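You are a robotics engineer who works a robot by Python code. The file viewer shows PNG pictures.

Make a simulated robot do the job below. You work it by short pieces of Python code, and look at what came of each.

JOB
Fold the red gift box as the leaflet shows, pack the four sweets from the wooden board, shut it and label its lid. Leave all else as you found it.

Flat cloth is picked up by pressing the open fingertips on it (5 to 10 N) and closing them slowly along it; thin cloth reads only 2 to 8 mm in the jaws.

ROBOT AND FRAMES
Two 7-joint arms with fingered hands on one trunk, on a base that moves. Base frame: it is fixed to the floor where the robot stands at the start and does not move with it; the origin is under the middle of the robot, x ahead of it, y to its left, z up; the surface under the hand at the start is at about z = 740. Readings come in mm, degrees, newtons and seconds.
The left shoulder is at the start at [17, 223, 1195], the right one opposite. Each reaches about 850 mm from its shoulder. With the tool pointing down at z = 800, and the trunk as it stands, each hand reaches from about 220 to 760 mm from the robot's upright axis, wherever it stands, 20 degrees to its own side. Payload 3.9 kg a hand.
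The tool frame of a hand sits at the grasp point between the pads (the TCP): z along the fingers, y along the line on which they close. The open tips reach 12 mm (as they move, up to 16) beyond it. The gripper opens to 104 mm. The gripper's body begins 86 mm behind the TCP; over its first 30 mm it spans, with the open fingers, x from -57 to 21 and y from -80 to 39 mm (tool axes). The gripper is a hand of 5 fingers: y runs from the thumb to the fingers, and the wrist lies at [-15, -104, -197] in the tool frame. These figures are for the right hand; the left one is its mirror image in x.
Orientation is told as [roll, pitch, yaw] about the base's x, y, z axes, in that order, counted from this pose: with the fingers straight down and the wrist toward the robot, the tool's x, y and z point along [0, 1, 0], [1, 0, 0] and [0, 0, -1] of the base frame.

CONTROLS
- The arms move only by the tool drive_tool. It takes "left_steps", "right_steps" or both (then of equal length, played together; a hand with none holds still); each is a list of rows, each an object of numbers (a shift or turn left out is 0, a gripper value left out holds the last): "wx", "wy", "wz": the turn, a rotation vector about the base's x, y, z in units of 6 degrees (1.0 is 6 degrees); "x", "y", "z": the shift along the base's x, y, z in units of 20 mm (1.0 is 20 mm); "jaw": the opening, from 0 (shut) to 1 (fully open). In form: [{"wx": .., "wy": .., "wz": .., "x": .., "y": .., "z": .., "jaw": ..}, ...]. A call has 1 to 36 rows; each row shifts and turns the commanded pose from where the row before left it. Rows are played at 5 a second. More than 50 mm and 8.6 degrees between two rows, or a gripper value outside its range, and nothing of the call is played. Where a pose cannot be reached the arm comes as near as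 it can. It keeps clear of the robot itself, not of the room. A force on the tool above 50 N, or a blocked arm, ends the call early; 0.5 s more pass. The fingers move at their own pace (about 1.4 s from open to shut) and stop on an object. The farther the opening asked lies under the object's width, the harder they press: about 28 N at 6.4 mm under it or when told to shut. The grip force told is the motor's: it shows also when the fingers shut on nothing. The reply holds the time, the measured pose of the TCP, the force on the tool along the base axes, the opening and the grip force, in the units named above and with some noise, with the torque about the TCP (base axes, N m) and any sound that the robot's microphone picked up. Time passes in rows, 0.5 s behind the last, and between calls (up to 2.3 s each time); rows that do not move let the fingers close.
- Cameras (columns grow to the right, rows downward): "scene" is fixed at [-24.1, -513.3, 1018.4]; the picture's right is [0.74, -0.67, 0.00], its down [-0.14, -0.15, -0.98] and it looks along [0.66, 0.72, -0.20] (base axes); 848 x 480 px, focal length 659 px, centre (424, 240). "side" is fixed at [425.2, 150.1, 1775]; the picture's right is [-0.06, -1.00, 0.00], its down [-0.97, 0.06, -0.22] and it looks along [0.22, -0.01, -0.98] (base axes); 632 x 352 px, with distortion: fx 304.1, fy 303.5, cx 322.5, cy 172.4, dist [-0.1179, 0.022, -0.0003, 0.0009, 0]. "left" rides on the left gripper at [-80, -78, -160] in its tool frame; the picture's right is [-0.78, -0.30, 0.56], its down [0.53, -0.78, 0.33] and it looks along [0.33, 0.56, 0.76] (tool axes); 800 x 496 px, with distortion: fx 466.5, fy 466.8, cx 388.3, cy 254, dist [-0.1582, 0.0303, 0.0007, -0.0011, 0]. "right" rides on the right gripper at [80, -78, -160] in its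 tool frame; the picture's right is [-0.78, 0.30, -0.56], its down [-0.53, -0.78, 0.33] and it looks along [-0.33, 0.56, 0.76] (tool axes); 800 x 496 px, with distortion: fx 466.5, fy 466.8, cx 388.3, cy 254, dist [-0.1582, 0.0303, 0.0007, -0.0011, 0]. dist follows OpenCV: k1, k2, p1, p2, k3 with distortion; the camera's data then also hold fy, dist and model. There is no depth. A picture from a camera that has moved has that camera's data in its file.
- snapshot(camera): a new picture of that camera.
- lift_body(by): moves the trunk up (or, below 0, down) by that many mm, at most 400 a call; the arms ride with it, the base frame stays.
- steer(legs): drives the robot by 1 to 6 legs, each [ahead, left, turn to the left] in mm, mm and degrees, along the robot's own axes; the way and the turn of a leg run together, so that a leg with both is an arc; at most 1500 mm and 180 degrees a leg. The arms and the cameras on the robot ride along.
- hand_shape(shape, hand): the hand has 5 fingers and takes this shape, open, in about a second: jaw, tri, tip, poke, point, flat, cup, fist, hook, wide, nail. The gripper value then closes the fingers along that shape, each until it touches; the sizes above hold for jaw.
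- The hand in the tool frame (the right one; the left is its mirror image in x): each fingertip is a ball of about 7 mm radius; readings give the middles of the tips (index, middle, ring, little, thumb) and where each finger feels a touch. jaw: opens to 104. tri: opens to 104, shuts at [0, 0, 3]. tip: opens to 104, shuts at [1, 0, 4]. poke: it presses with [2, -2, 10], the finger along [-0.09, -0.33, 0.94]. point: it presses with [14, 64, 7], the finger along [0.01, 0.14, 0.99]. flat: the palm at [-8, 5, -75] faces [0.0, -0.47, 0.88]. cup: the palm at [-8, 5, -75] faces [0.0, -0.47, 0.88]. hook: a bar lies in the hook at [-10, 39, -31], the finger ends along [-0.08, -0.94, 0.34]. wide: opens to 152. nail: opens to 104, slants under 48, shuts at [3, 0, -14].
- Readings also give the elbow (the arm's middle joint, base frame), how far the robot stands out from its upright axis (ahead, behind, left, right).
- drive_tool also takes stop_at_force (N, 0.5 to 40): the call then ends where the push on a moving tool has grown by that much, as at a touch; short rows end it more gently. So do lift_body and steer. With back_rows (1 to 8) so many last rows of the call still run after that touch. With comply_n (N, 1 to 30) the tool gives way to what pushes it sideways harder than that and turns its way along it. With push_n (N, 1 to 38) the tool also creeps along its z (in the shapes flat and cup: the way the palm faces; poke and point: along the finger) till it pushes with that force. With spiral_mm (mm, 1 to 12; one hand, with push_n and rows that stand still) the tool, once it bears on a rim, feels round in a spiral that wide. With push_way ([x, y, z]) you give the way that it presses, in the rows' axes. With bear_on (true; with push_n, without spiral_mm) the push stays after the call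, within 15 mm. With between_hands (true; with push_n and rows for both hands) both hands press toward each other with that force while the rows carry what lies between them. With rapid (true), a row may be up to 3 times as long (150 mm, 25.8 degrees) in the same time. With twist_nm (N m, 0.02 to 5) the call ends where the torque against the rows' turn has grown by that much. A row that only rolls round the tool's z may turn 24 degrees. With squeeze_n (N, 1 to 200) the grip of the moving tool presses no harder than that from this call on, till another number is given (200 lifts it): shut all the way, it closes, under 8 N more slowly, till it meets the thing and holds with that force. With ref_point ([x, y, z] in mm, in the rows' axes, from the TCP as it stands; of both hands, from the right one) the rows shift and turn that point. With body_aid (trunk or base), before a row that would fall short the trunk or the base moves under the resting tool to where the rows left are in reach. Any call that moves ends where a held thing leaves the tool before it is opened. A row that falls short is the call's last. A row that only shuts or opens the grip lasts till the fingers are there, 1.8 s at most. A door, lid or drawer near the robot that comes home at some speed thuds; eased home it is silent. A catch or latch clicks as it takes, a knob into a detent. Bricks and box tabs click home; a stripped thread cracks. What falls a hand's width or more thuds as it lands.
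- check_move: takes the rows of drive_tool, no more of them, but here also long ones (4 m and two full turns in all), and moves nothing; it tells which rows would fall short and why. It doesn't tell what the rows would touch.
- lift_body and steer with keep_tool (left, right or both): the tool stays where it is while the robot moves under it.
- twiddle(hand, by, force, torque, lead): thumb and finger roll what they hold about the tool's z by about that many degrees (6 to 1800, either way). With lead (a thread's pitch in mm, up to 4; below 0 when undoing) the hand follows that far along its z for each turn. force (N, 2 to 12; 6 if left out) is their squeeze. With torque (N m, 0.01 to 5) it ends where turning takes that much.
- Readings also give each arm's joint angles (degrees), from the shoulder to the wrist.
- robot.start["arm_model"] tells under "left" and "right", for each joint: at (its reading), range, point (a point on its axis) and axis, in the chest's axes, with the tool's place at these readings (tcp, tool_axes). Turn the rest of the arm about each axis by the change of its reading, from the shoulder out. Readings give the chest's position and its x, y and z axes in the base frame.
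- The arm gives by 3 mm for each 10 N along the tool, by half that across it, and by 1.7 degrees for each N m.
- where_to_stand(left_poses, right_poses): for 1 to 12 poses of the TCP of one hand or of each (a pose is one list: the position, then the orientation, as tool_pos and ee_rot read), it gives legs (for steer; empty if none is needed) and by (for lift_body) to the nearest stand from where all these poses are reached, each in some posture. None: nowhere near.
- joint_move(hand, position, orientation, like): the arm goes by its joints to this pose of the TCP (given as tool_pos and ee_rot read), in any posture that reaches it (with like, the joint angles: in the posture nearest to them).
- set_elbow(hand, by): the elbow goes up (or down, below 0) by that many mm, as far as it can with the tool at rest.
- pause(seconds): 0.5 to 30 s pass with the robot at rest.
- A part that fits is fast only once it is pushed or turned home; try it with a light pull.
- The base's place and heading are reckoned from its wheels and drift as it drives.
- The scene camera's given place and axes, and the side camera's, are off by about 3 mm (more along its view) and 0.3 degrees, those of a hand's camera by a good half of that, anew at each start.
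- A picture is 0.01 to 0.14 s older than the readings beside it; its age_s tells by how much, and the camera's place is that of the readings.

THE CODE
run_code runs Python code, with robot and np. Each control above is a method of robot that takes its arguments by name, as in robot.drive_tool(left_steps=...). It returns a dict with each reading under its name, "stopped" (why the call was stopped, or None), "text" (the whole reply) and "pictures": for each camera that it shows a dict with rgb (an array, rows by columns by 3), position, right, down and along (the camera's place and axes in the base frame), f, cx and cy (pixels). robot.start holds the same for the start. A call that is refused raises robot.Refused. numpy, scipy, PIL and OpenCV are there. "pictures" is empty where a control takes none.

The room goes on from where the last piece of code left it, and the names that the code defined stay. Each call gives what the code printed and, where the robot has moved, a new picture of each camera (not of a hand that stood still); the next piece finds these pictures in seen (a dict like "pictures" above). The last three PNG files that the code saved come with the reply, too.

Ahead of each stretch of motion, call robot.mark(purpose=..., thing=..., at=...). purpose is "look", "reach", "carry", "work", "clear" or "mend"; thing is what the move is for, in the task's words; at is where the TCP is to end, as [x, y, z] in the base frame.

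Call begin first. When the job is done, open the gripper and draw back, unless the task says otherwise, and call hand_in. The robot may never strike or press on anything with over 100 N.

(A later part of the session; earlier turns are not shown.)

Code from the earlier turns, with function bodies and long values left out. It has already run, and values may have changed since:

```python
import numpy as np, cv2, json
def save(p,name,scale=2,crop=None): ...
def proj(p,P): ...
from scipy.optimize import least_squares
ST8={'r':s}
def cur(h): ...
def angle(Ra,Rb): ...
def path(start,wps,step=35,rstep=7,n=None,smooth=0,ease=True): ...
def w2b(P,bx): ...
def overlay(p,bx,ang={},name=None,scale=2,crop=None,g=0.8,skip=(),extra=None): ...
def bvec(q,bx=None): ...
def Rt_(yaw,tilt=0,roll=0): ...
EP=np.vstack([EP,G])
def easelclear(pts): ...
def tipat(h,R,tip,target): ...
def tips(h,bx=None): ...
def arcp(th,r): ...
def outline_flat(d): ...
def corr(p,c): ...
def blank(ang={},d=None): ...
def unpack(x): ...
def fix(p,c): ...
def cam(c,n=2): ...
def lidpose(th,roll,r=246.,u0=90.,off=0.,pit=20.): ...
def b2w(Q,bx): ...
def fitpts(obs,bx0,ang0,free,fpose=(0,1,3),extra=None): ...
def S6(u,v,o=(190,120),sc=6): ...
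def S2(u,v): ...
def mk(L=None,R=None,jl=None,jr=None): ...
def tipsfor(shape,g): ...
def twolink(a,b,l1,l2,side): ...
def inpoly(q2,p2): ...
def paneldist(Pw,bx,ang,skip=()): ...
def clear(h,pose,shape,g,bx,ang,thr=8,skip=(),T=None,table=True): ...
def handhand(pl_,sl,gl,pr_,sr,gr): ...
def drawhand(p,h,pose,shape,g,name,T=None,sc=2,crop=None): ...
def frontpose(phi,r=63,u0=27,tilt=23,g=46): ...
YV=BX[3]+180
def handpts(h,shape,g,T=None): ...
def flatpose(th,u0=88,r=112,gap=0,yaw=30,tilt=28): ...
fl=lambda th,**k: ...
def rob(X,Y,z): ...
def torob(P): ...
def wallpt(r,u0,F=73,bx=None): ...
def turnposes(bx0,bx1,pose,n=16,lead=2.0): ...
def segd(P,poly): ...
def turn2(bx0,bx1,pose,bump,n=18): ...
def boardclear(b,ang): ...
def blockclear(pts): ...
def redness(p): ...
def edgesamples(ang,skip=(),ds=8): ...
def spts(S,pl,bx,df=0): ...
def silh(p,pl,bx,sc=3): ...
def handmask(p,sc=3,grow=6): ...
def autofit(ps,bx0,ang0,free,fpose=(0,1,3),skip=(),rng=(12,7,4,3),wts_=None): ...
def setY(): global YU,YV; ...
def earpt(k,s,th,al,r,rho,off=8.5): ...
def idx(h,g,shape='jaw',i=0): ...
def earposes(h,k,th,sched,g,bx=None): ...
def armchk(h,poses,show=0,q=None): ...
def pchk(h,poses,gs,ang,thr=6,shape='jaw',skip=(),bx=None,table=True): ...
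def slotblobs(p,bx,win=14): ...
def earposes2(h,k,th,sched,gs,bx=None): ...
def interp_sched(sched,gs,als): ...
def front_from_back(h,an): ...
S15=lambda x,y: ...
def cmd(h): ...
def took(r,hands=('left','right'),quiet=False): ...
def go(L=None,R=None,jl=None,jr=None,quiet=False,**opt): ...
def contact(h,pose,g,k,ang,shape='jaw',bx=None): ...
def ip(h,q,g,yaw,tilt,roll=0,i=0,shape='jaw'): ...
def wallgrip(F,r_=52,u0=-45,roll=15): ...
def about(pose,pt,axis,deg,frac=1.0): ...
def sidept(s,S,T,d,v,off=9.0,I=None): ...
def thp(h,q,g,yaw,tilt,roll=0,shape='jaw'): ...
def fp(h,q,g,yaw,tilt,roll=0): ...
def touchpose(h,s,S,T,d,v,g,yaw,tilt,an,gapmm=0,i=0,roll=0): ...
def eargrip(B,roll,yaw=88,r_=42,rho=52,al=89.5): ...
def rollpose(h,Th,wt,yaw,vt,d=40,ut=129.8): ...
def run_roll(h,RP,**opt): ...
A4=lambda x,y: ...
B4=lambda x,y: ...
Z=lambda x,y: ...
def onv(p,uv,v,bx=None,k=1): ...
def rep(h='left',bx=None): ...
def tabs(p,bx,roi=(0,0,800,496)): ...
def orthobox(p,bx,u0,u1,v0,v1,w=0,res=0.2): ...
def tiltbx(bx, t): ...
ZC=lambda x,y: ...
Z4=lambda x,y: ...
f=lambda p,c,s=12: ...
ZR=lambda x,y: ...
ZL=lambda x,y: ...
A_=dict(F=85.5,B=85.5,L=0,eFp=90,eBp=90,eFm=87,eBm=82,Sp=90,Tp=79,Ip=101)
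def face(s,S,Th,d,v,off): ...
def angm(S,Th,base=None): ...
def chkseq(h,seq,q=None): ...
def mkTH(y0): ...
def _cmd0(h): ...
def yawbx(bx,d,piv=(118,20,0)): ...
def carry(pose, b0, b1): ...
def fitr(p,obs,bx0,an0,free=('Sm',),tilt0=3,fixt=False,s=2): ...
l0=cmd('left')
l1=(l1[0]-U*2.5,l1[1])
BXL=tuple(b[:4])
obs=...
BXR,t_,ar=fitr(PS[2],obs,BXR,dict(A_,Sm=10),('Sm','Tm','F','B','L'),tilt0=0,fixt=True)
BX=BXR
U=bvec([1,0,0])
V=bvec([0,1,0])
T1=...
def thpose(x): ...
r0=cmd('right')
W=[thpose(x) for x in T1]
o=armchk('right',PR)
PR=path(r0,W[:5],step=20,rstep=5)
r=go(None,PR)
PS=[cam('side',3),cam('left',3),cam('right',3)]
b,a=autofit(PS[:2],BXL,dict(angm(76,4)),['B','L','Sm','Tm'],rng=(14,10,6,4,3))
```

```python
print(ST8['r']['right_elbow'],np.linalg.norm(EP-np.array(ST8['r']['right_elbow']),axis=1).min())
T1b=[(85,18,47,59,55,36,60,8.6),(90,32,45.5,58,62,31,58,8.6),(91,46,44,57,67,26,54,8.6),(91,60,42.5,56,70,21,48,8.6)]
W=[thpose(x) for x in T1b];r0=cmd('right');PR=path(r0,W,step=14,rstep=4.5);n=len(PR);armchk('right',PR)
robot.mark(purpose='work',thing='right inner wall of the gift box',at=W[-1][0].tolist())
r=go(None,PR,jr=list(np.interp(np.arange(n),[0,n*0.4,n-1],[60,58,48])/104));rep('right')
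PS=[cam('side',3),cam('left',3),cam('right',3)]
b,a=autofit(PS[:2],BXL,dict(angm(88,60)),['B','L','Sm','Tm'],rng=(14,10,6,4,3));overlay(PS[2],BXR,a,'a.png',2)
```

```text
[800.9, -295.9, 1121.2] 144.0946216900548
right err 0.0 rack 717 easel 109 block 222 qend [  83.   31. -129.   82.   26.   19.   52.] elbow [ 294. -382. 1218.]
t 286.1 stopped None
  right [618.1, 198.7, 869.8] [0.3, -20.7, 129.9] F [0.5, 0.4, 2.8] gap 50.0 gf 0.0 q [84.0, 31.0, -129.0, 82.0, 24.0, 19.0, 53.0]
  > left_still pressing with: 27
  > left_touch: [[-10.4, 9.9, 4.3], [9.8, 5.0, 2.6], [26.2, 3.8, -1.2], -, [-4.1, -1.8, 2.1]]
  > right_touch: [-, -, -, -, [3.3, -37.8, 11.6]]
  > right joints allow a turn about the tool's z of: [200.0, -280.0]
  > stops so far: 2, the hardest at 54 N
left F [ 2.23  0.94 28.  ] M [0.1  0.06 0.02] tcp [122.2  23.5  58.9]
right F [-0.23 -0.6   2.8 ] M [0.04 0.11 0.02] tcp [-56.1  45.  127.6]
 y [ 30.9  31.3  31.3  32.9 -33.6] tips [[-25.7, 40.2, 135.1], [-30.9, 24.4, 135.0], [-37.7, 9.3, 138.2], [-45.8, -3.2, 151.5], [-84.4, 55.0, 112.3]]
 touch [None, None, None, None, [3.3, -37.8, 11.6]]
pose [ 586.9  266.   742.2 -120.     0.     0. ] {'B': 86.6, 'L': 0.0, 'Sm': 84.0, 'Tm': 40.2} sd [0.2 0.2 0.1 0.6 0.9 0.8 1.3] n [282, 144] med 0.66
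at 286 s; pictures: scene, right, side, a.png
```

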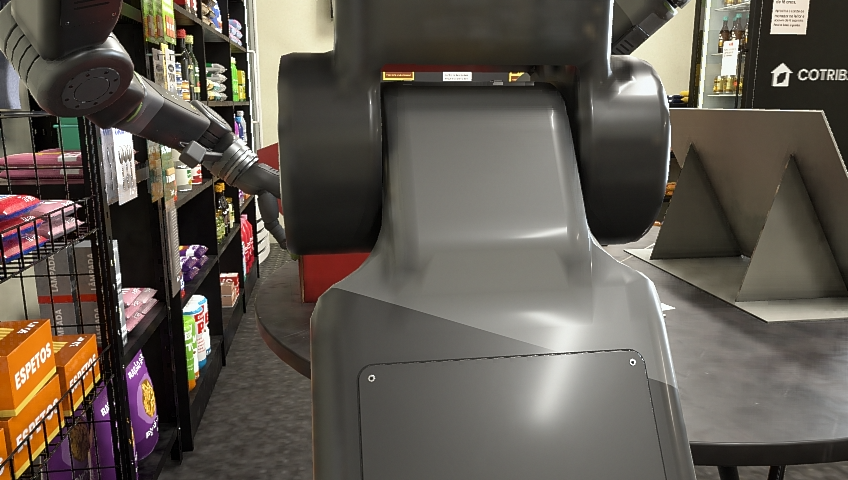

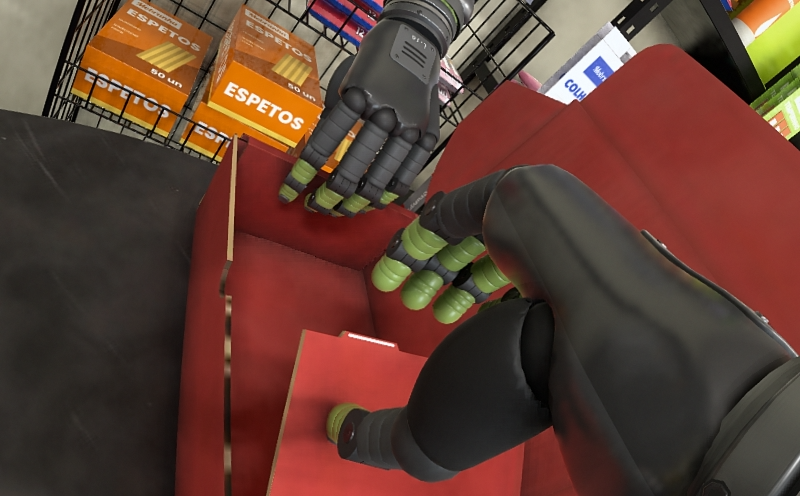

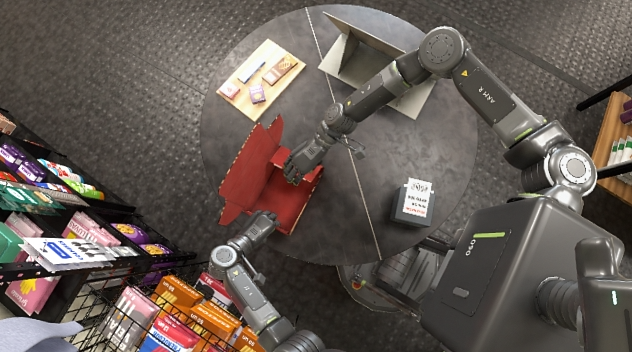

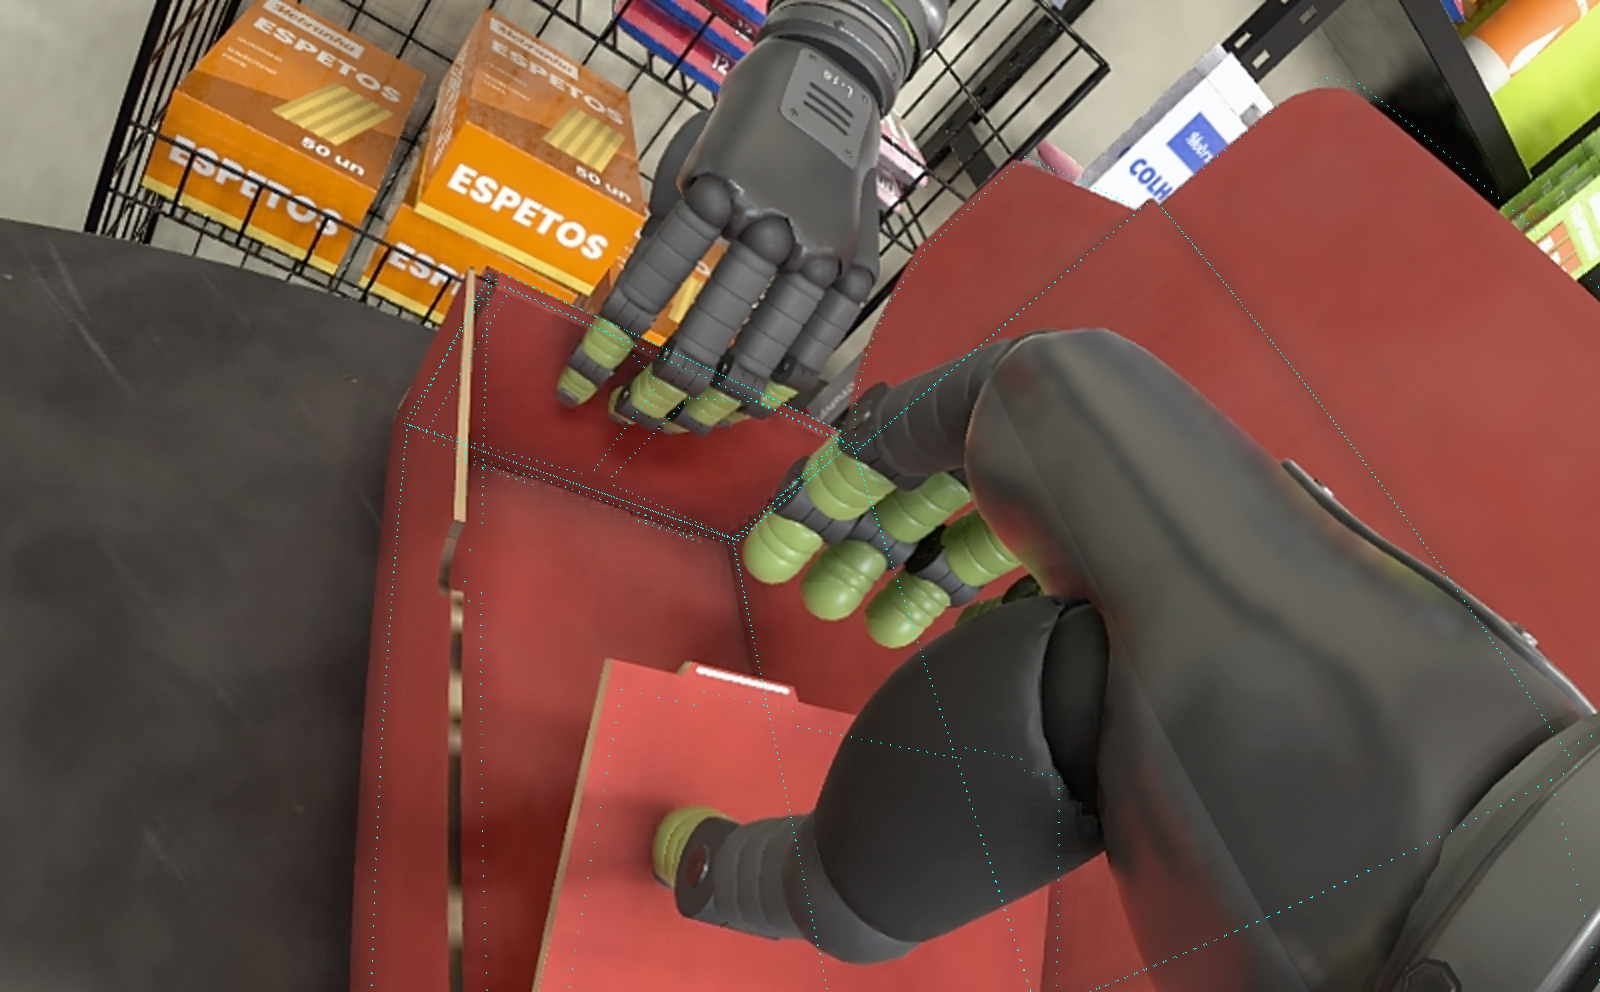

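```python
pl=blank(A_)[0];print(pl['F'],pl['Im'])
obs=[('F',2,(472,272)),('F',1,(400,410)),('F',3,(460,520)),('F',7,(456,592)),('Ip',-1,(733,543)),('Wp',2,(1022,160)),('L',2,(1150,200))]
print(pl['Ip'][[2,-1]],pl['L'],pl['Wp'][2])
br,t_,ar=fitr(PS[2],obs,BXR,dict(A_),('F','B','L'),tilt0=0,fixt=True);print(w2b(b2w([0,0,0],br),BXR))
uv=(np.array([(608,660),(690,663),(795,688)])+.5)/2-.5
def res(x):
    q=blank(dict(A_,Sm=x[0],Tm=x[1]/2,Im=x[1]/2))[0]['Im'];P_=proj(PS[2],b2w(q[[2,4,5]],br));e=proj(PS[2],b2w([q[2]*0.35+q[1]*0.65],br))[0]
    d=(np.array([267,495])-uv[0]);d/=np.linalg.norm(d)
    o,e_,t,n=blank(dict(A_,Sm=x[0],Tm=x[1]/2,Im=x[1]/2))[1]['Im'];th=tips('right',br)[4]-o
    return np.r_[(P_-uv).ravel(),np.cross(d,e-uv[0]),(th@n+8.0)*1.0]
o=least_squares(res,[85,70]);print(o.x,o.fun.round(1));S_,Th_=o.x
o_,e_,t,n=blank(dict(A_,Sm=S_,Tm=Th_/2,Im=Th_/2))[1]['Im'];th=tips('right',br)[4]-o_;print('d',th@t,'off',th@n,tips('right',br))
save(PS[1],'a.png',4,(150,0,450,200))
```

```text
[[-117.8          78.75598226    0.        ]
 [ 117.8          78.75598226    0.        ]
 [ 117.8          83.52280734   77.93690121]
 [  11.           83.52280734   77.93690121]
 [   8.           83.03441903   69.95182282]
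 [   0.           82.85127341   66.95741843]
 [  -8.           83.03441903   69.95182282]
 [ -11.           83.52280734   77.93690121]
 [-117.8          83.52280734   77.93690121]] [[-206.5  -76.     0. ]
 [-206.5   76.     0. ]
 [-283.1   73.     0. ]
 [-283.1   56.     0. ]
 [-286.1   54.     0. ]
 [-286.1   30.     0. ]
 [-283.1   28.     0. ]
 [-283.1  -28.     0. ]
 [-286.1  -30.     0. ]
 [-286.1  -54.     0. ]
 [-283.1  -56.     0. ]
 [-283.1  -73.     0. ]]
[[114.5  73.    2.4]
 [114.5 -73.    2.4]] [[-112.          -84.87579173   77.75955203]
 [ 112.          -84.87579173   77.75955203]
 [ 112.          -94.29246316  231.72076903]
 [-112.          -94.29246316  231.72076903]] [180.51793181 -92.58310405 203.77299468]
[ 591.2  263.3 -120.2   -0.    84.1   77.9   12.8] res [[0.5, -1.2], [0.4, 9.1], [-0.0, -1.5], [0.8, -2.2], [-4.5, -0.3], [0.9, 0.0], [-0.4, -0.4]]
[-0.49147889  2.4906699   0.        ]
[88.41334883 64.7145514 ] [ 2.1 -0.5  2.3  0.3 -5.7 -1.3 -5.6 -0.6]
d 44.441240718137614 off -8.584903080787102 [[-25.3  37.6 135.1]
 [-30.5  21.8 135. ]
 [-37.2   6.7 138.2]
 [-45.3  -5.9 151.5]
 [-84.1  52.3 112.3]]
at 286 s; pictures: a.png
```

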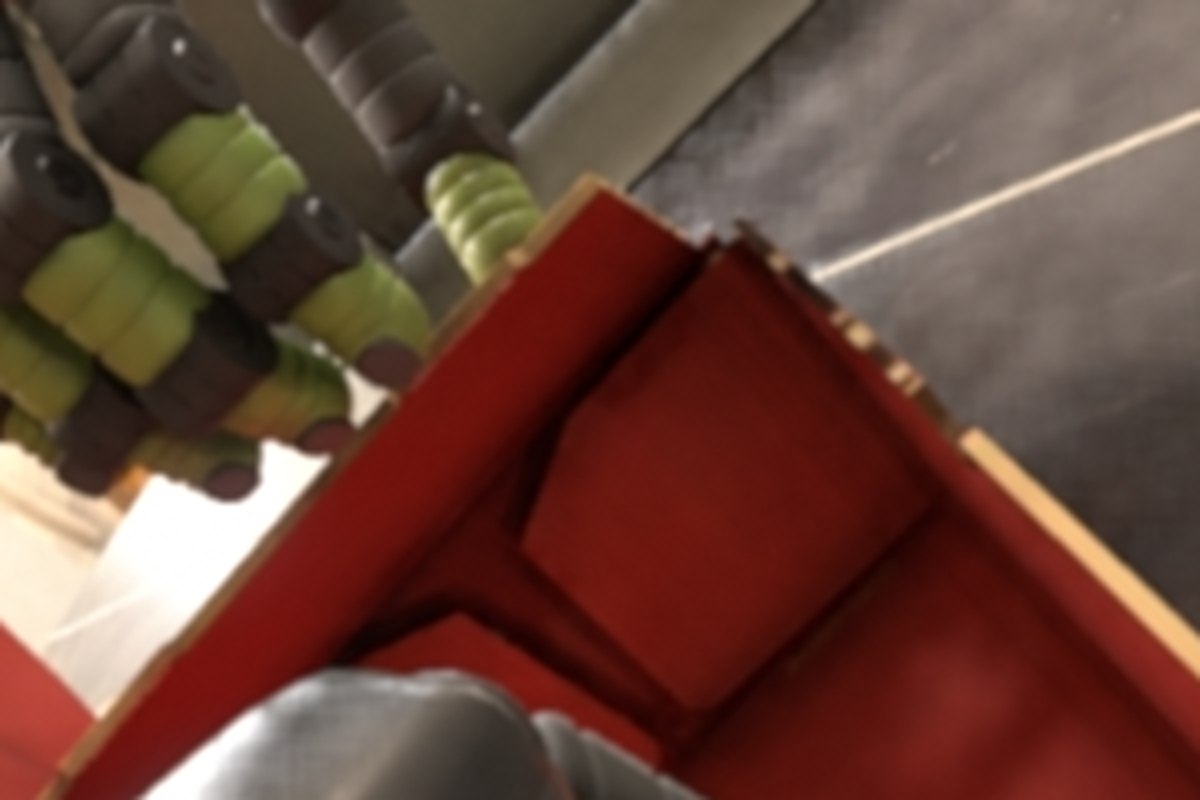

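```python
BXR=br;BX=BXR;setY();U=bvec([1,0,0]);V=bvec([0,1,0]);A_.update(F=85,B=86)
def angm(S,Th,base=None): return dict(base or A_,Sm=S,Tm=Th/2,Im=Th/2,eFm=max(89,S-1),eBm=max(88,S-1))
T2=[(89.5,74,43,52,72,14,38,8.6),(90,84,42,52,74,6,24,8.6),(90,92,41,52,76,-2,13,8.6)]
S2_=[(thpose(x),x[6],angm(x[0],x[1])) for x in T2]
def fpose(Th,d,v,yaw,tilt,g,S=90): return fp('right',face(-1,S,Th,d,v,8.2),g,yaw,tilt)
def rollg(Th,d,v,yaw,tilt,ut=-131.5):
    q=face(-1,90,Th,d,v,8.2)
    g=least_squares(lambda g:w2b(fpose(Th,d,v,yaw,tilt,g[0])[0]+fpose(Th,d,v,yaw,tilt,g[0])[1]@tipsfor('jaw',g[0])[4],BX)[0]-ut,[40.]).x[0]
    return g
p_=S2_[-1][0];print(w2b(p_[0]+tipsfor('jaw',13)@p_[1].T,BX).round(1))
T3=[(94,68,51,77,-8,16),(96,68,50.5,80,-12,34),(98,68,50,83,-12,56),(101,67.5,49.5,85,-10,76)]
S3_=[(fpose(*x),x[5],angm(90,x[0])) for x in T3]
T4=[(110,66.5,49,86,-5),(122,65.5,48.5,87,-1),(135,64,48,88,2),(148,63,48,88,3),(160,62,48,88,3),(170,62,48,88,2),(178,62.5,48,88,1)]
S4_=[]
for x in T4:
    g=rollg(*x,ut=-132.5 if x[0]<175 else -130);S4_.append((fpose(*x,g),g,angm(90,x[0])))
o=chkseq('right',S2_+S3_+S4_);print([x[0].round().tolist() for x in o[::4]])
print([handhand(cur('left'),'jaw',5,x[0],'jaw',x[1])[0] for x in S2_+S3_+S4_])
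```

```text
[[-46.9  51.2  87.9]
 [-51.   34.7  87.4]
 [-53.9  18.4  91.4]
 [-56.    3.5 104.2]
 [-75.   52.   89.7]]
[-55.  44. 113.] 38 [(-1, 'th', 'Im'), (4, 'f1', 'Im'), (6, 'f2', 'Im')]
[-58.  47. 100.] 24 [(-2, 'f1', 'Im'), (-1, 'f0', 'Im'), (-1, 'th', 'Im'), (3, 'f2', 'Im')]
[-62.  49.  92.] 13 [(-2, 'f1', 'Im'), (-1, 'f0', 'Im'), (-1, 'th', 'Im'), (2, 'f2', 'Im')]
[-63.  48.  91.] 16 [(-2, 'f1', 'Im'), (-1, 'f0', 'Im'), (1, 'th', 'Im'), (2, 'f2', 'Im')]
[-71.  49.  92.] 34 [(-2, 'f1', 'Im'), (-1, 'f0', 'Im'), (2, 'f2', 'Im'), (4, 'th', 'Im')]
[-82.  48.  92.] 56 [(-2, 'f1', 'Im'), (-1, 'f0', 'Im'), (2, 'f2', 'Im'), (5, 'th', 'Im'), (5, 'th', 'Tm')]
[-93.  47.  89.] 76 [(-2, 'f1', 'Im'), (-1, 'f0', 'Im'), (2, 'f2', 'Im')]
[-91.  46.  74.] 68 [(-2, 'f1', 'Im'), (-1, 'f0', 'Im'), (2, 'f2', 'Im'), (3, 'th', 'Sm'), (3, 'th', 'Tm')]
[-94.  45.  58.] 62 [(-2, 'f1', 'Im'), (-1, 'f0', 'Im'), (2, 'f2', 'Im'), (3, 'th', 'Sm'), (5, 'th', 'eFm')]
[-98.  43.  43.] 54 [(-2, 'f1', 'Im'), (-1, 'f0', 'Im'), (1, 'f2', 'Im'), (3, 'th', 'Sm'), (5, 'th', 'eFm')]
[-104.   43.   33.] 43 [(-1, 'f0', 'Im'), (-1, 'f1', 'Im'), (1, 'f2', 'Im'), (3, 'th', 'Sm'), (5, 'th', 'eFm')]
[-109.   43.   26.] 32 [(-1, 'f1', 'Im'), (0, 'f0', 'Im'), (0, 'f2', 'Im'), (3, 'th', 'Sm'), (4, 'f3', 'Im')]
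[-114.   43.   22.] 22 [(-1, 'f1', 'Im'), (0, 'f0', 'Im'), (0, 'f2', 'Im'), (2, 'f3', 'Im'), (3, 'th', 'Sm')]
[-117.   42.   19.] 11 [(-1, 'f1', 'Im'), (0, 'f0', 'Im'), (0, 'f2', 'Im'), (0, 'th', 'Sm'), (1, 'f3', 'Im')]
right err 0.1 rack 630 easel 241 block 288 qend [  77.   16. -140.   54.   -2.   37.   70.] elbow [ 314. -307. 1180.]
[[88.0, 25.0, -136.0, 80.0, 23.0, 18.0, 59.0], [95.0, 9.0, -146.0, 73.0, -24.0, 24.0, 113.0], [85.0, 16.0, -142.0, 64.0, -5.0, 31.0, 78.0], [77.0, 17.0, -139.0, 54.0, -1.0, 37.0, 69.0]]
[99, 95, 91, 86, 83, 86, 93, 94, 100, 108, 118, 128, 137, 143]
at 286 s; pictures: none, as the robot has not moved
```

```python
T3=[(94,68,51,77,-6,16),(96,68,50.5,79,-9,34),(98,68,50,82,-10,56),(101,67.5,49.5,84,-9,76)]
S3_=[(fpose(*x),x[5],angm(90,x[0])) for x in T3]
def dense(start,g0,seq,step=12,rstep=4.5,gstep=11):
    ps=[];gs=[];p0=start
    for p,g,_ in seq:
        n=int(np.ceil(max(np.linalg.norm(p[0]-p0[0])/step,angle(p0[1],p[1])/rstep,abs(g-g0)/gstep)))
        ps+=path(p0,[p],n=n,ease=False);gs+=list(np.linspace(g0,g,n+1)[1:]);p0=p;g0=g
    return ps,gs
r0=cmd('right');PR,gs=dense(r0,48,S2_+S3_,step=16,rstep=6,gstep=12);print(len(PR))
print(robot.check_move(**mk(None,PR))['text'].split('\n')[0])
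PR,gs=dense(r0,48,S2_,step=16,rstep=6,gstep=12)
robot.mark(purpose='work',thing='right inner wall of the gift box',at=PR[-1][0].tolist())
r=go(None,PR,jr=[g/104 for g in gs]);rep('right')
PS=[cam('side',3),cam('left',3),cam('right',3)];overlay(PS[2],BXR,angm(90,92),'a.png',2)
```

```text
13
every row is in reach
t 288.0 stopped stopped in row 6 (right hand): the held thing left the tool; the commanded pose is now the measured one
  right [617.8, 192.8, 840.7] [0.0, -2.0, 134.7] F [0.5, -0.4, -0.5] gap 18.7 gf 8.0 q [93.0, 15.0, -146.0, 77.0, 13.0, 18.0, 76.0]
  > left_still pressing with: 27
  > left_touch: [[-10.7, 9.5, 4.7], [9.6, 6.0, 3.6], [25.6, 2.5, -0.8], -, [-4.3, -0.6, 1.8]]
  > right_touch: [-, -, -, -, [3.9, -11.3, 9.8]]
  > right joints allow a turn about the tool's z of: [220.0, -80.0]
  > stops so far: 2, the hardest at 54 N
  > stopped in row 6 (right hand): the held thing left the tool; the commanded pose is now the measured one
left F [ 1.55  0.32 30.3 ] M [0.06 0.09 0.01] tcp [123.4  21.9  57.9]
right F [-0.63  0.09 -0.5 ] M [-0.04 -0.08  0.02] tcp [-58.4  47.6  98.5]
 y [12.  14.7 14.3 15.  -9.9] tips [[-45.4, 49.5, 96.5], [-46.8, 33.7, 96.5], [-52.0, 16.4, 99.8], [-55.6, 2.2, 110.6], [-67.9, 50.1, 96.5]]
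 touch [None, None, None, None, [3.9, -11.3, 9.8]]
at 289 s; pictures: scene, right, side, a.png
```

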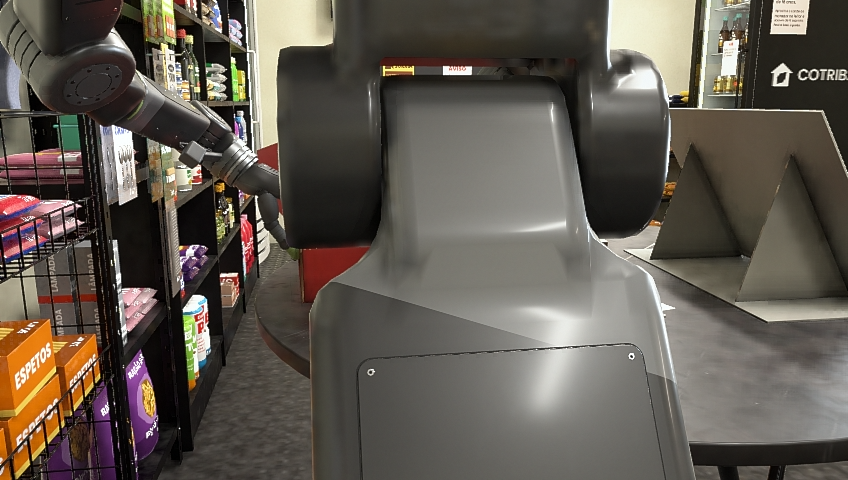

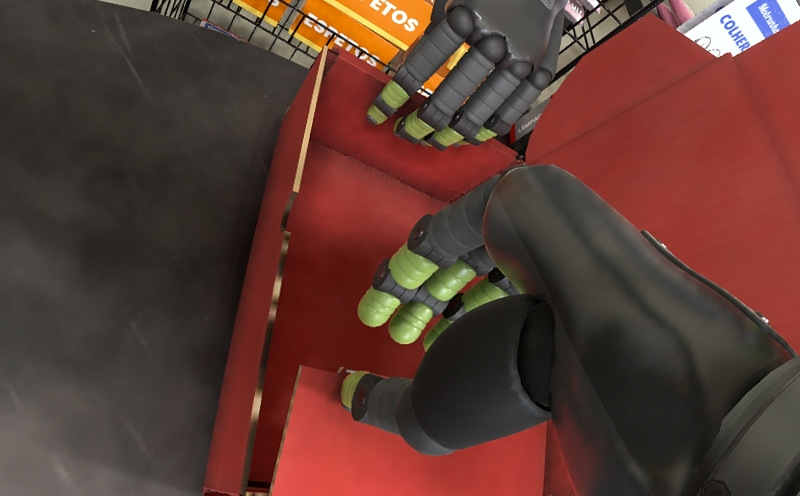

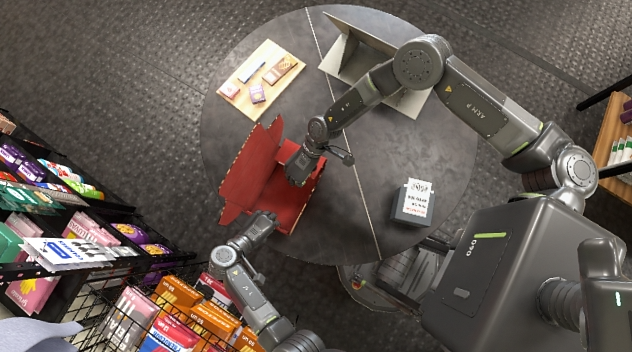

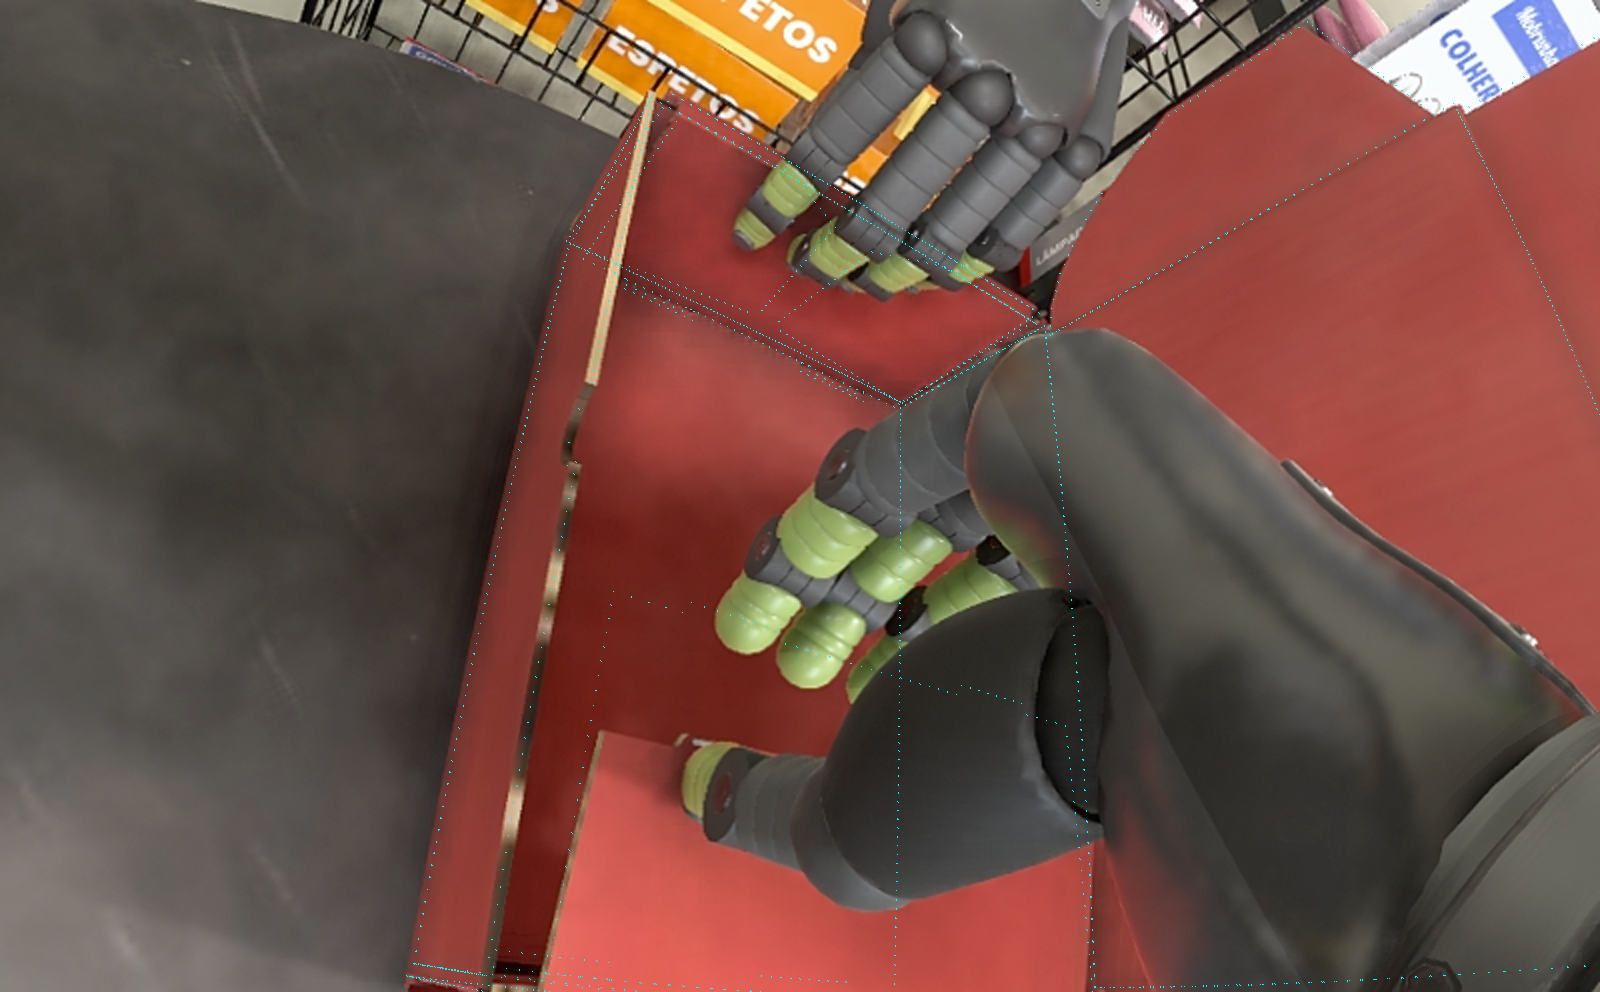

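```python
def fitpanel(p,pts,i=4,x0=(75,95),edge=None,off=8.6):
    # pts: {vertex of Im: pixel at scale 2}; finger i touches the outer face
    idx_=list(pts);uv=(np.array([pts[k] for k in idx_])+.5)/2-.5
    def res(x):
        pl,fr=blank(dict(A_,Sm=x[0],Tm=x[1]/2,Im=x[1]/2));o,e_,t,n=fr['Im'];th=tips('right',BXR)[i]-o
        return np.r_[(proj(p,b2w(pl['Im'][idx_],BXR))-uv).ravel(),(th@n+off)*2]
    o=least_squares(res,x0);o_,e_,t,n=blank(dict(A_,Sm=o.x[0],Tm=o.x[1]/2,Im=o.x[1]/2))[1]['Im'];T=tips('right',BXR)-o_
    print('S,Th',o.x.round(1),'res',o.fun.round(1),'d',(T@t).round(1),'off',(-T@n).round(1));return o.x
x=fitpanel(PS[2],{2:(602,733),4:(683,735)})
b,a=autofit(PS[:2],BXL,angm(*x),['Sm','Tm'],rng=(14,10,6,4,3))
print(ST8['r']['chest position'],ST8['r']['trunk travel left (down, up)'])
def thg(S,Th,d,v,yaw,tilt,g): return thp('right',face(-1,S,Th,d,v,9.5),g,yaw,tilt)
r0=cmd('right');WA=[thg(73,85,58,50,74,16,9),thg(74,74,48,50,72,32,9),thg(75,65,41,50,70,45,9)]
PR=path(r0,WA,step=12,rstep=6);print(len(PR));o=armchk('right',PR);print([round(easelclear(x[3])) for x in o])
```

```text
S,Th [ 67.6 106.5] res [ 0.4 -0.3  3.2  1.  -2. ] d [103.7 102.3  97.4  95.   81.3] off [ 7.3  7.5 11.3 22.4  9.6]
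pose [ 586.9  266.   742.2 -120.     0.     0. ] {'Sm': 65.9, 'Tm': 90.2} sd [0.2 0.2 0.1 0.9 4.2] n [296, 137] med 0.59
[298.5, -199.7, 1269.6] [-383.0, 9.0]
9
right err 0.0 rack 679 easel 137 block 240 qend [  66.   38. -118.   68.   35.   50.   33.] elbow [ 249. -415. 1153.]
[291, 265, 239, 215, 193, 174, 157, 143, 137]
at 289 s; pictures: none, as the robot has not moved
```

```python
r0=cmd('right');Tn=np.array(ST8['r']['right_fingertips'])[4]
def tp(q,yaw,tilt,tip): R=Rt_(YV+yaw,tilt,0);return (b2w(q,BX)-R@tip,R)
WA=[tp([-86,50,95],75,5,Tn),tp([-108,50,95],74,16,Tn),tp([-132,50,97],74,25,Tn)]
PR=path(r0,WA,step=11,rstep=5);print(len(PR));o=armchk('right',PR)
robot.mark(purpose='work',thing='right inner wall of the gift box',at=PR[-1][0].tolist())
r=go(None,PR);rep('right')
PS=[cam('side',3),cam('left',3),cam('right',3)];save(PS[2],'a.png',2)
```

```text
8
right err 0.0 rack 673 easel 173 block 277 qend [  79.   35. -132.   72.   26.   37.   45.] elbow [ 278. -400. 1204.]
t 291.3 stopped None
  right [676.1, 158.4, 846.3] [0.0, -25.2, 133.9] F [0.1, -0.2, 2.4] gap 11.9 gf 0.0 q [74.0, 38.0, -121.0, 71.0, 10.0, 36.0, 55.0]
  > left_still pressing with: 27
  > left_touch: [[-11.6, 10.0, 5.2], [9.3, 5.8, 3.1], [26.0, 2.5, -0.5], -, [-4.4, -1.5, 2.1]]
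  > right_touch: [[5.5, 15.0, 12.4], -, -, -, -]
  > right joints allow a turn about the tool's z of: [220.0, -260.0]
  > stops so far: 2, the hardest at 54 N
left F [ 1.13 -0.15 26.8 ] M [0.11 0.07 0.01] tcp [123.3  22.   58. ]
right F [-0.19  0.12  2.4 ] M [ 0.02 -0.01  0.02] tcp [-126.1   48.   104.1]
 y [ 14.1  14.3  14.3  16.4 -13.9] tips [[-110.0, 49.7, 105.4], [-114.8, 33.0, 105.9], [-121.8, 17.2, 110.9], [-128.3, 4.2, 121.7], [-136.6, 51.4, 94.8]]
 touch [[5.5, 15.0, 12.4], None, None, None, None]
at 291 s; pictures: scene, right, side, a.png
```

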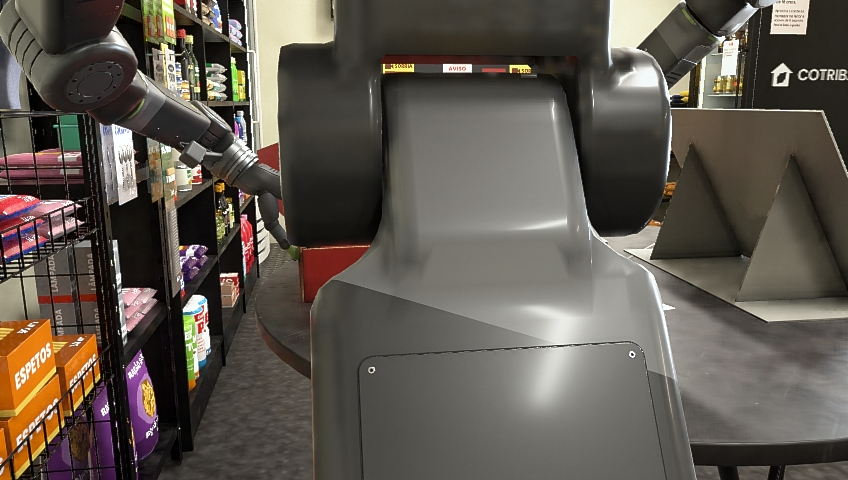

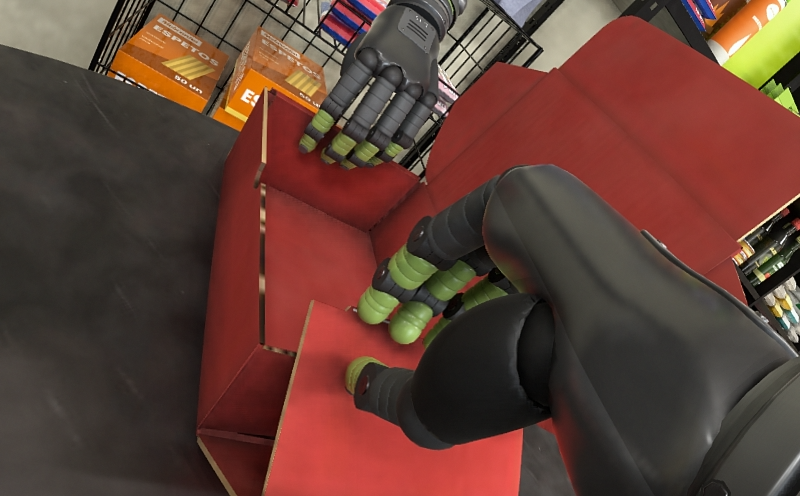

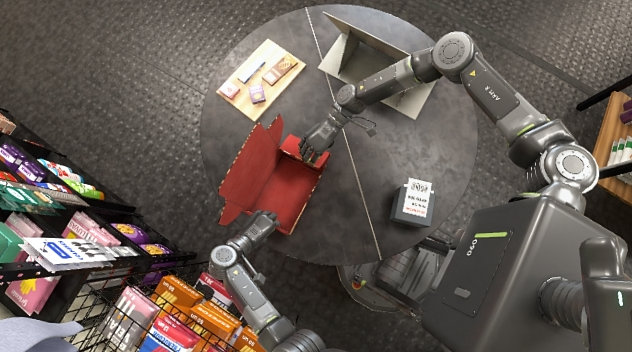

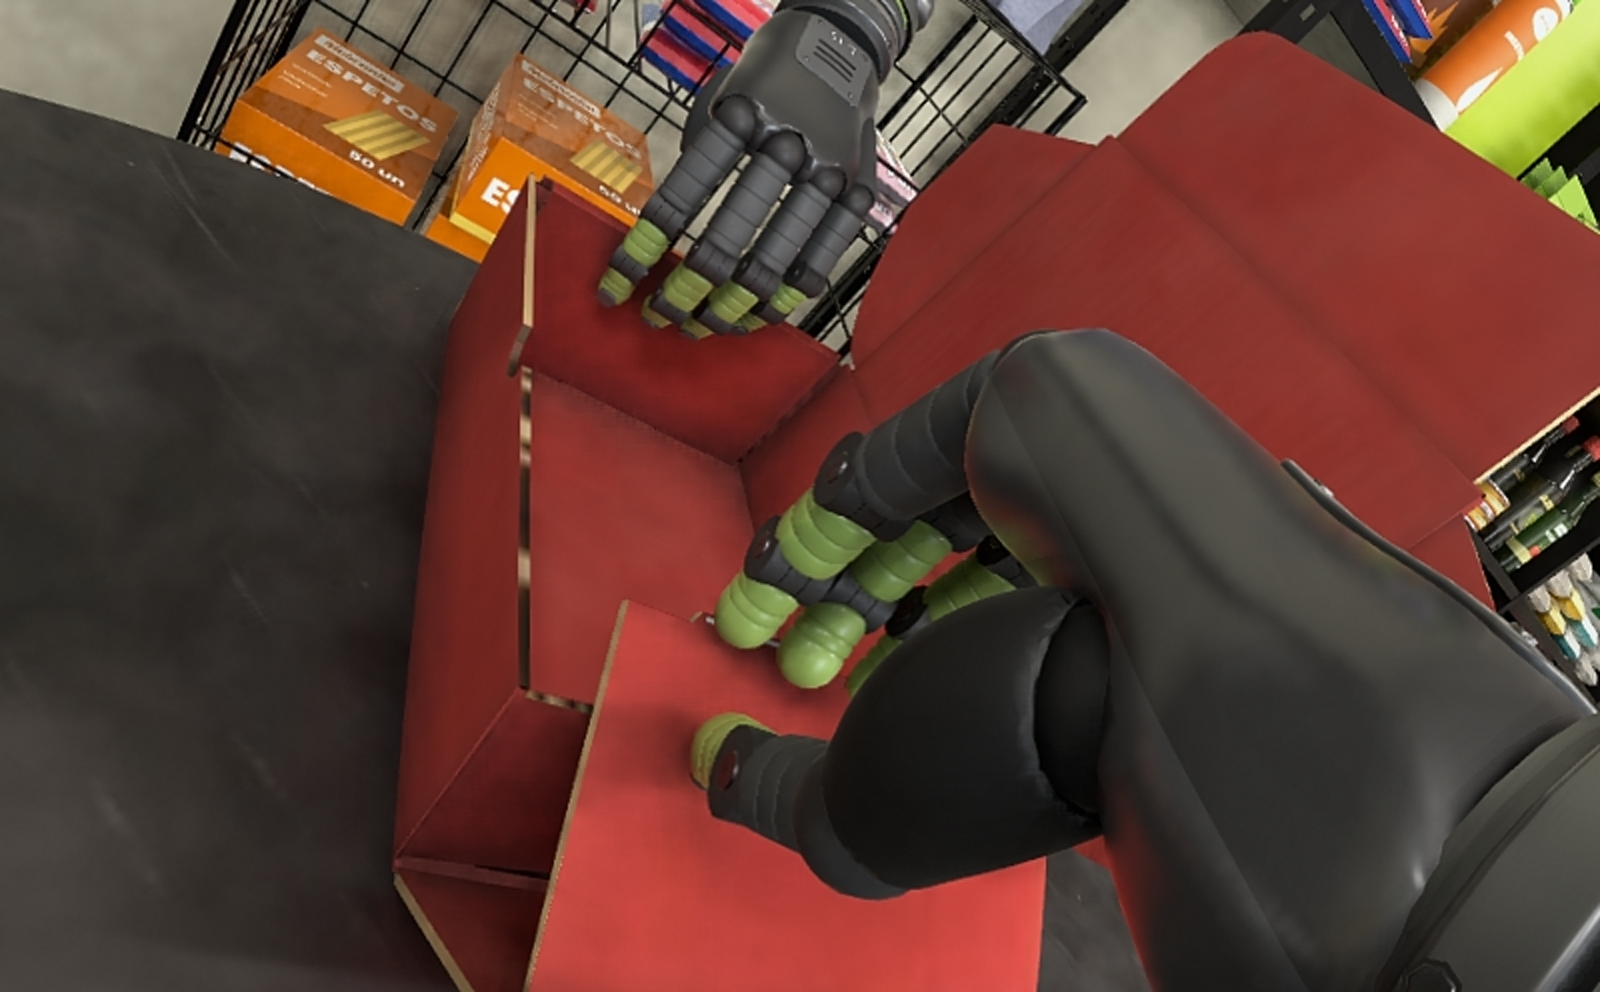

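```python
x=fitpanel(PS[2],{2:(626,602),4:(697,614)},i=0,x0=(50,100),off=10.0)
b,a=autofit(PS[:2],BXL,angm(*x),['Sm','Tm'],rng=(14,10,6,4,3))
overlay(PS[2],BXR,angm(*x),'a.png',2)
P,R=cur('right');o_,e_,t,n=blank(angm(*x))[1]['Im'];q=w2b(P+R@np.array(ST8['r']['right_touch'][0]),BXR)-o_;print(q@t,q@n,ST8['r']['right_fingertips'])
```

```text
S,Th [ 45.  109.1] res [-1.2 -0.5  1.4  0.5 -0.2] d [78.  73.9 69.7 68.6 49.4] off [10.1 12.7 20.2 32.8 12.2]
pose [ 587.   266.   742.2 -120.     0.     0. ] {'Sm': 33.6, 'Tm': 59.3} sd [0.2 0.2 0.1 1.9 0.7] n [308, 140] med 0.53
78.48242732914674 -3.0396928670782883 [[6.0, 14.1, 5.2], [-11.3, 14.3, 4.7], [-28.4, 14.3, -0.8], [-42.7, 16.4, -11.7], [0.4, -13.9, 3.7]]
at 291 s; pictures: a.png
```

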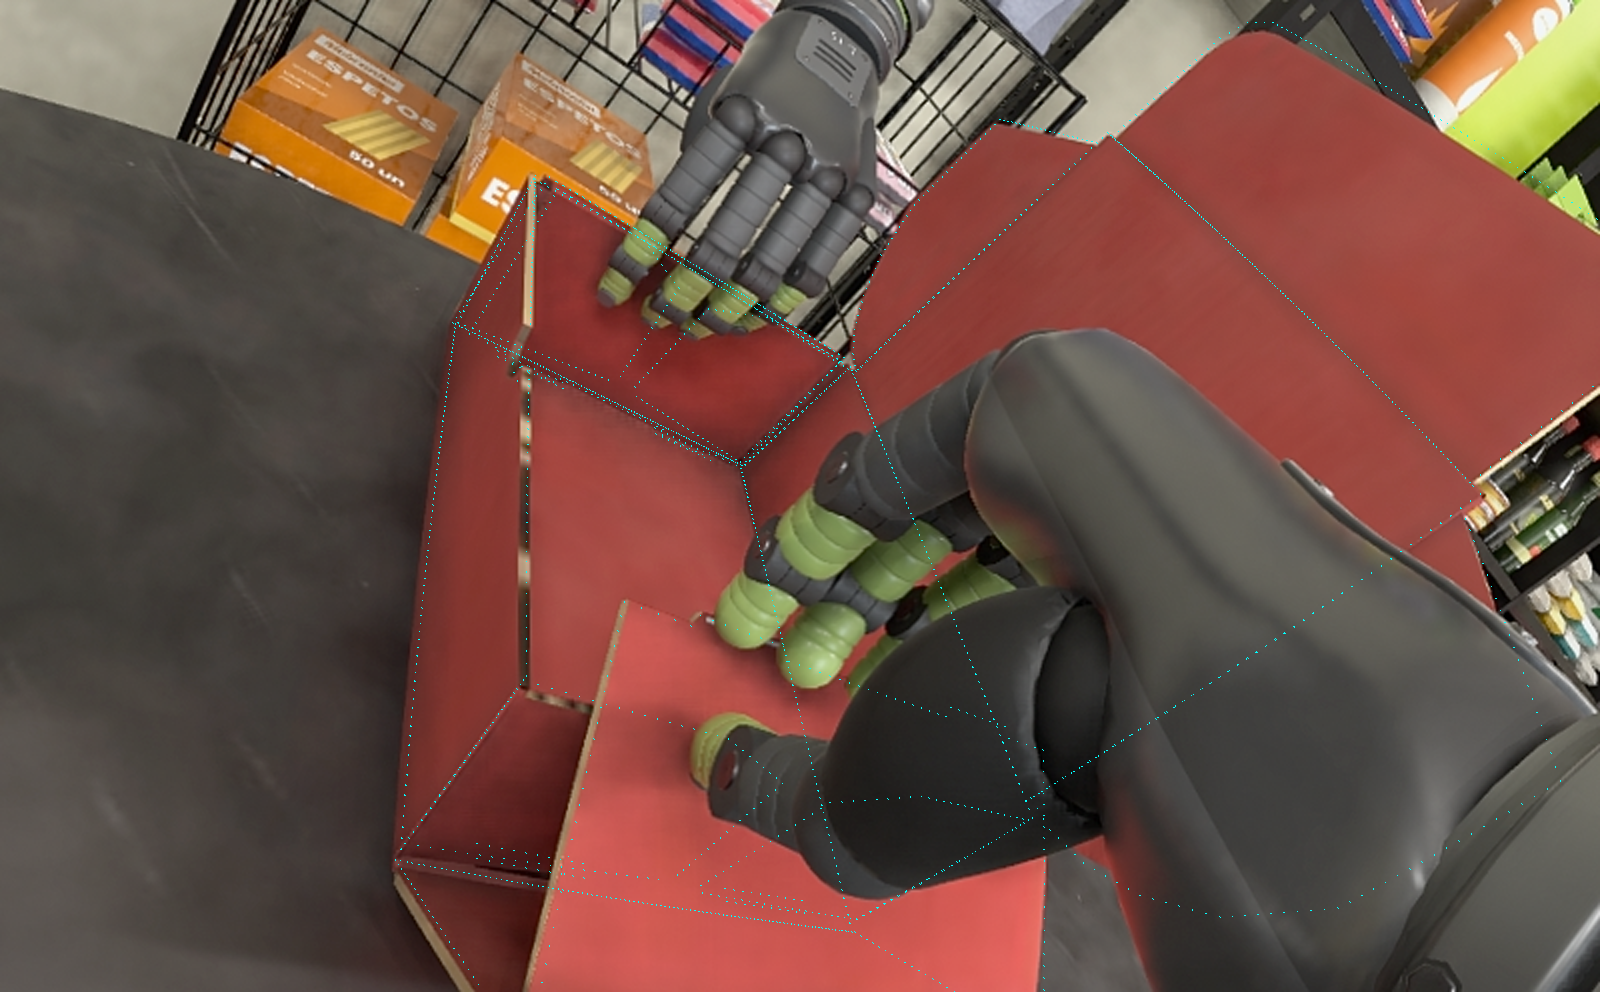

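```python
T5=[(-121,100.5,26,14),(-126,98,26,36),(-129,96.5,27,60),(-130,96,29,82),(-128,97.5,37,84),(-123,99,43,82)]
S5=[(fp('right',[u_,49,w_],g,76,t_),g,angm(42,112)) for u_,w_,t_,g in T5]
chkseq('right',S5)
r0=cmd('right');PR,gs=dense(r0,12,S5,step=14,rstep=6,gstep=12);print(len(PR))
robot.mark(purpose='work',thing='right inner wall of the gift box',at=PR[-1][0].tolist())
r=go(None,PR,jr=[None]+[g/104 for g in gs[1:]]);rep('right')
PS=[cam('side',3),cam('left',3),cam('right',3)];save(PS[2],'a.png',2)
```

```text
[-136.   47.   97.] 14 [(3, 'f0', 'Im'), (4, 'th', 'Im'), (5, 'f1', 'Im')]
[-151.   49.   90.] 36 [(3, 'f0', 'Im'), (4, 'th', 'Im'), (5, 'f1', 'Im')]
[-164.   52.   83.] 60 [(3, 'f0', 'Im'), (5, 'f1', 'Im')]
[-174.   54.   76.] 82 [(3, 'f0', 'Im'), (5, 'f1', 'Im')]
[-170.   53.   71.] 84 [(4, 'f0', 'Im'), (5, 'f1', 'Im')]
[-161.   52.   69.] 82 [(3, 'f0', 'Im'), (4, 'f1', 'Im')]
right err 0.1 rack 811 easel 112 block 248 qend [  56.   32. -110.   41.   18.   68.   43.] elbow [ 240. -383. 1102.]
10
t 293.8 stopped None
  right [707.0, 137.2, 811.4] [-0.1, -42.6, 135.7] F [4.3, -2.3, 2.5] gap 85.2 gf 0.0 q [56.0, 32.0, -109.0, 42.0, 17.0, 68.0, 44.0]
  > left_still pressing with: 27
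  > left_touch: [[-11.6, 9.2, 4.3], [10.1, 4.9, 3.4], [26.4, 3.4, -1.2], -, [-3.7, -0.6, 1.3]]
  > right_touch: [-, -, -, -, [-1.1, -54.3, 6.0]]
  > right joints allow a turn about the tool's z of: [70.0, -30.0]
  > stops so far: 2, the hardest at 54 N
left F [ 2.79  0.58 27.  ] M [ 0.13  0.07 -0.02] tcp [123.3  22.   57.9]
right F [-4.87 -0.17  2.5 ] M [-0.01  0.28  0.08] tcp [-163.5   50.8   69.2]
 y [ 48.5  50.7  47.8  44.9 -55.5] tips [[-124.3, 47.9, 98.9], [-127.1, 30.1, 100.3], [-135.6, 14.8, 100.9], [-151.2, 3.6, 110.1], [-201.6, 58.4, 29.5]]
 touch [None, None, None, None, [-1.1, -54.3, 6.0]]
at 294 s; pictures: scene, right, side, a.png
```

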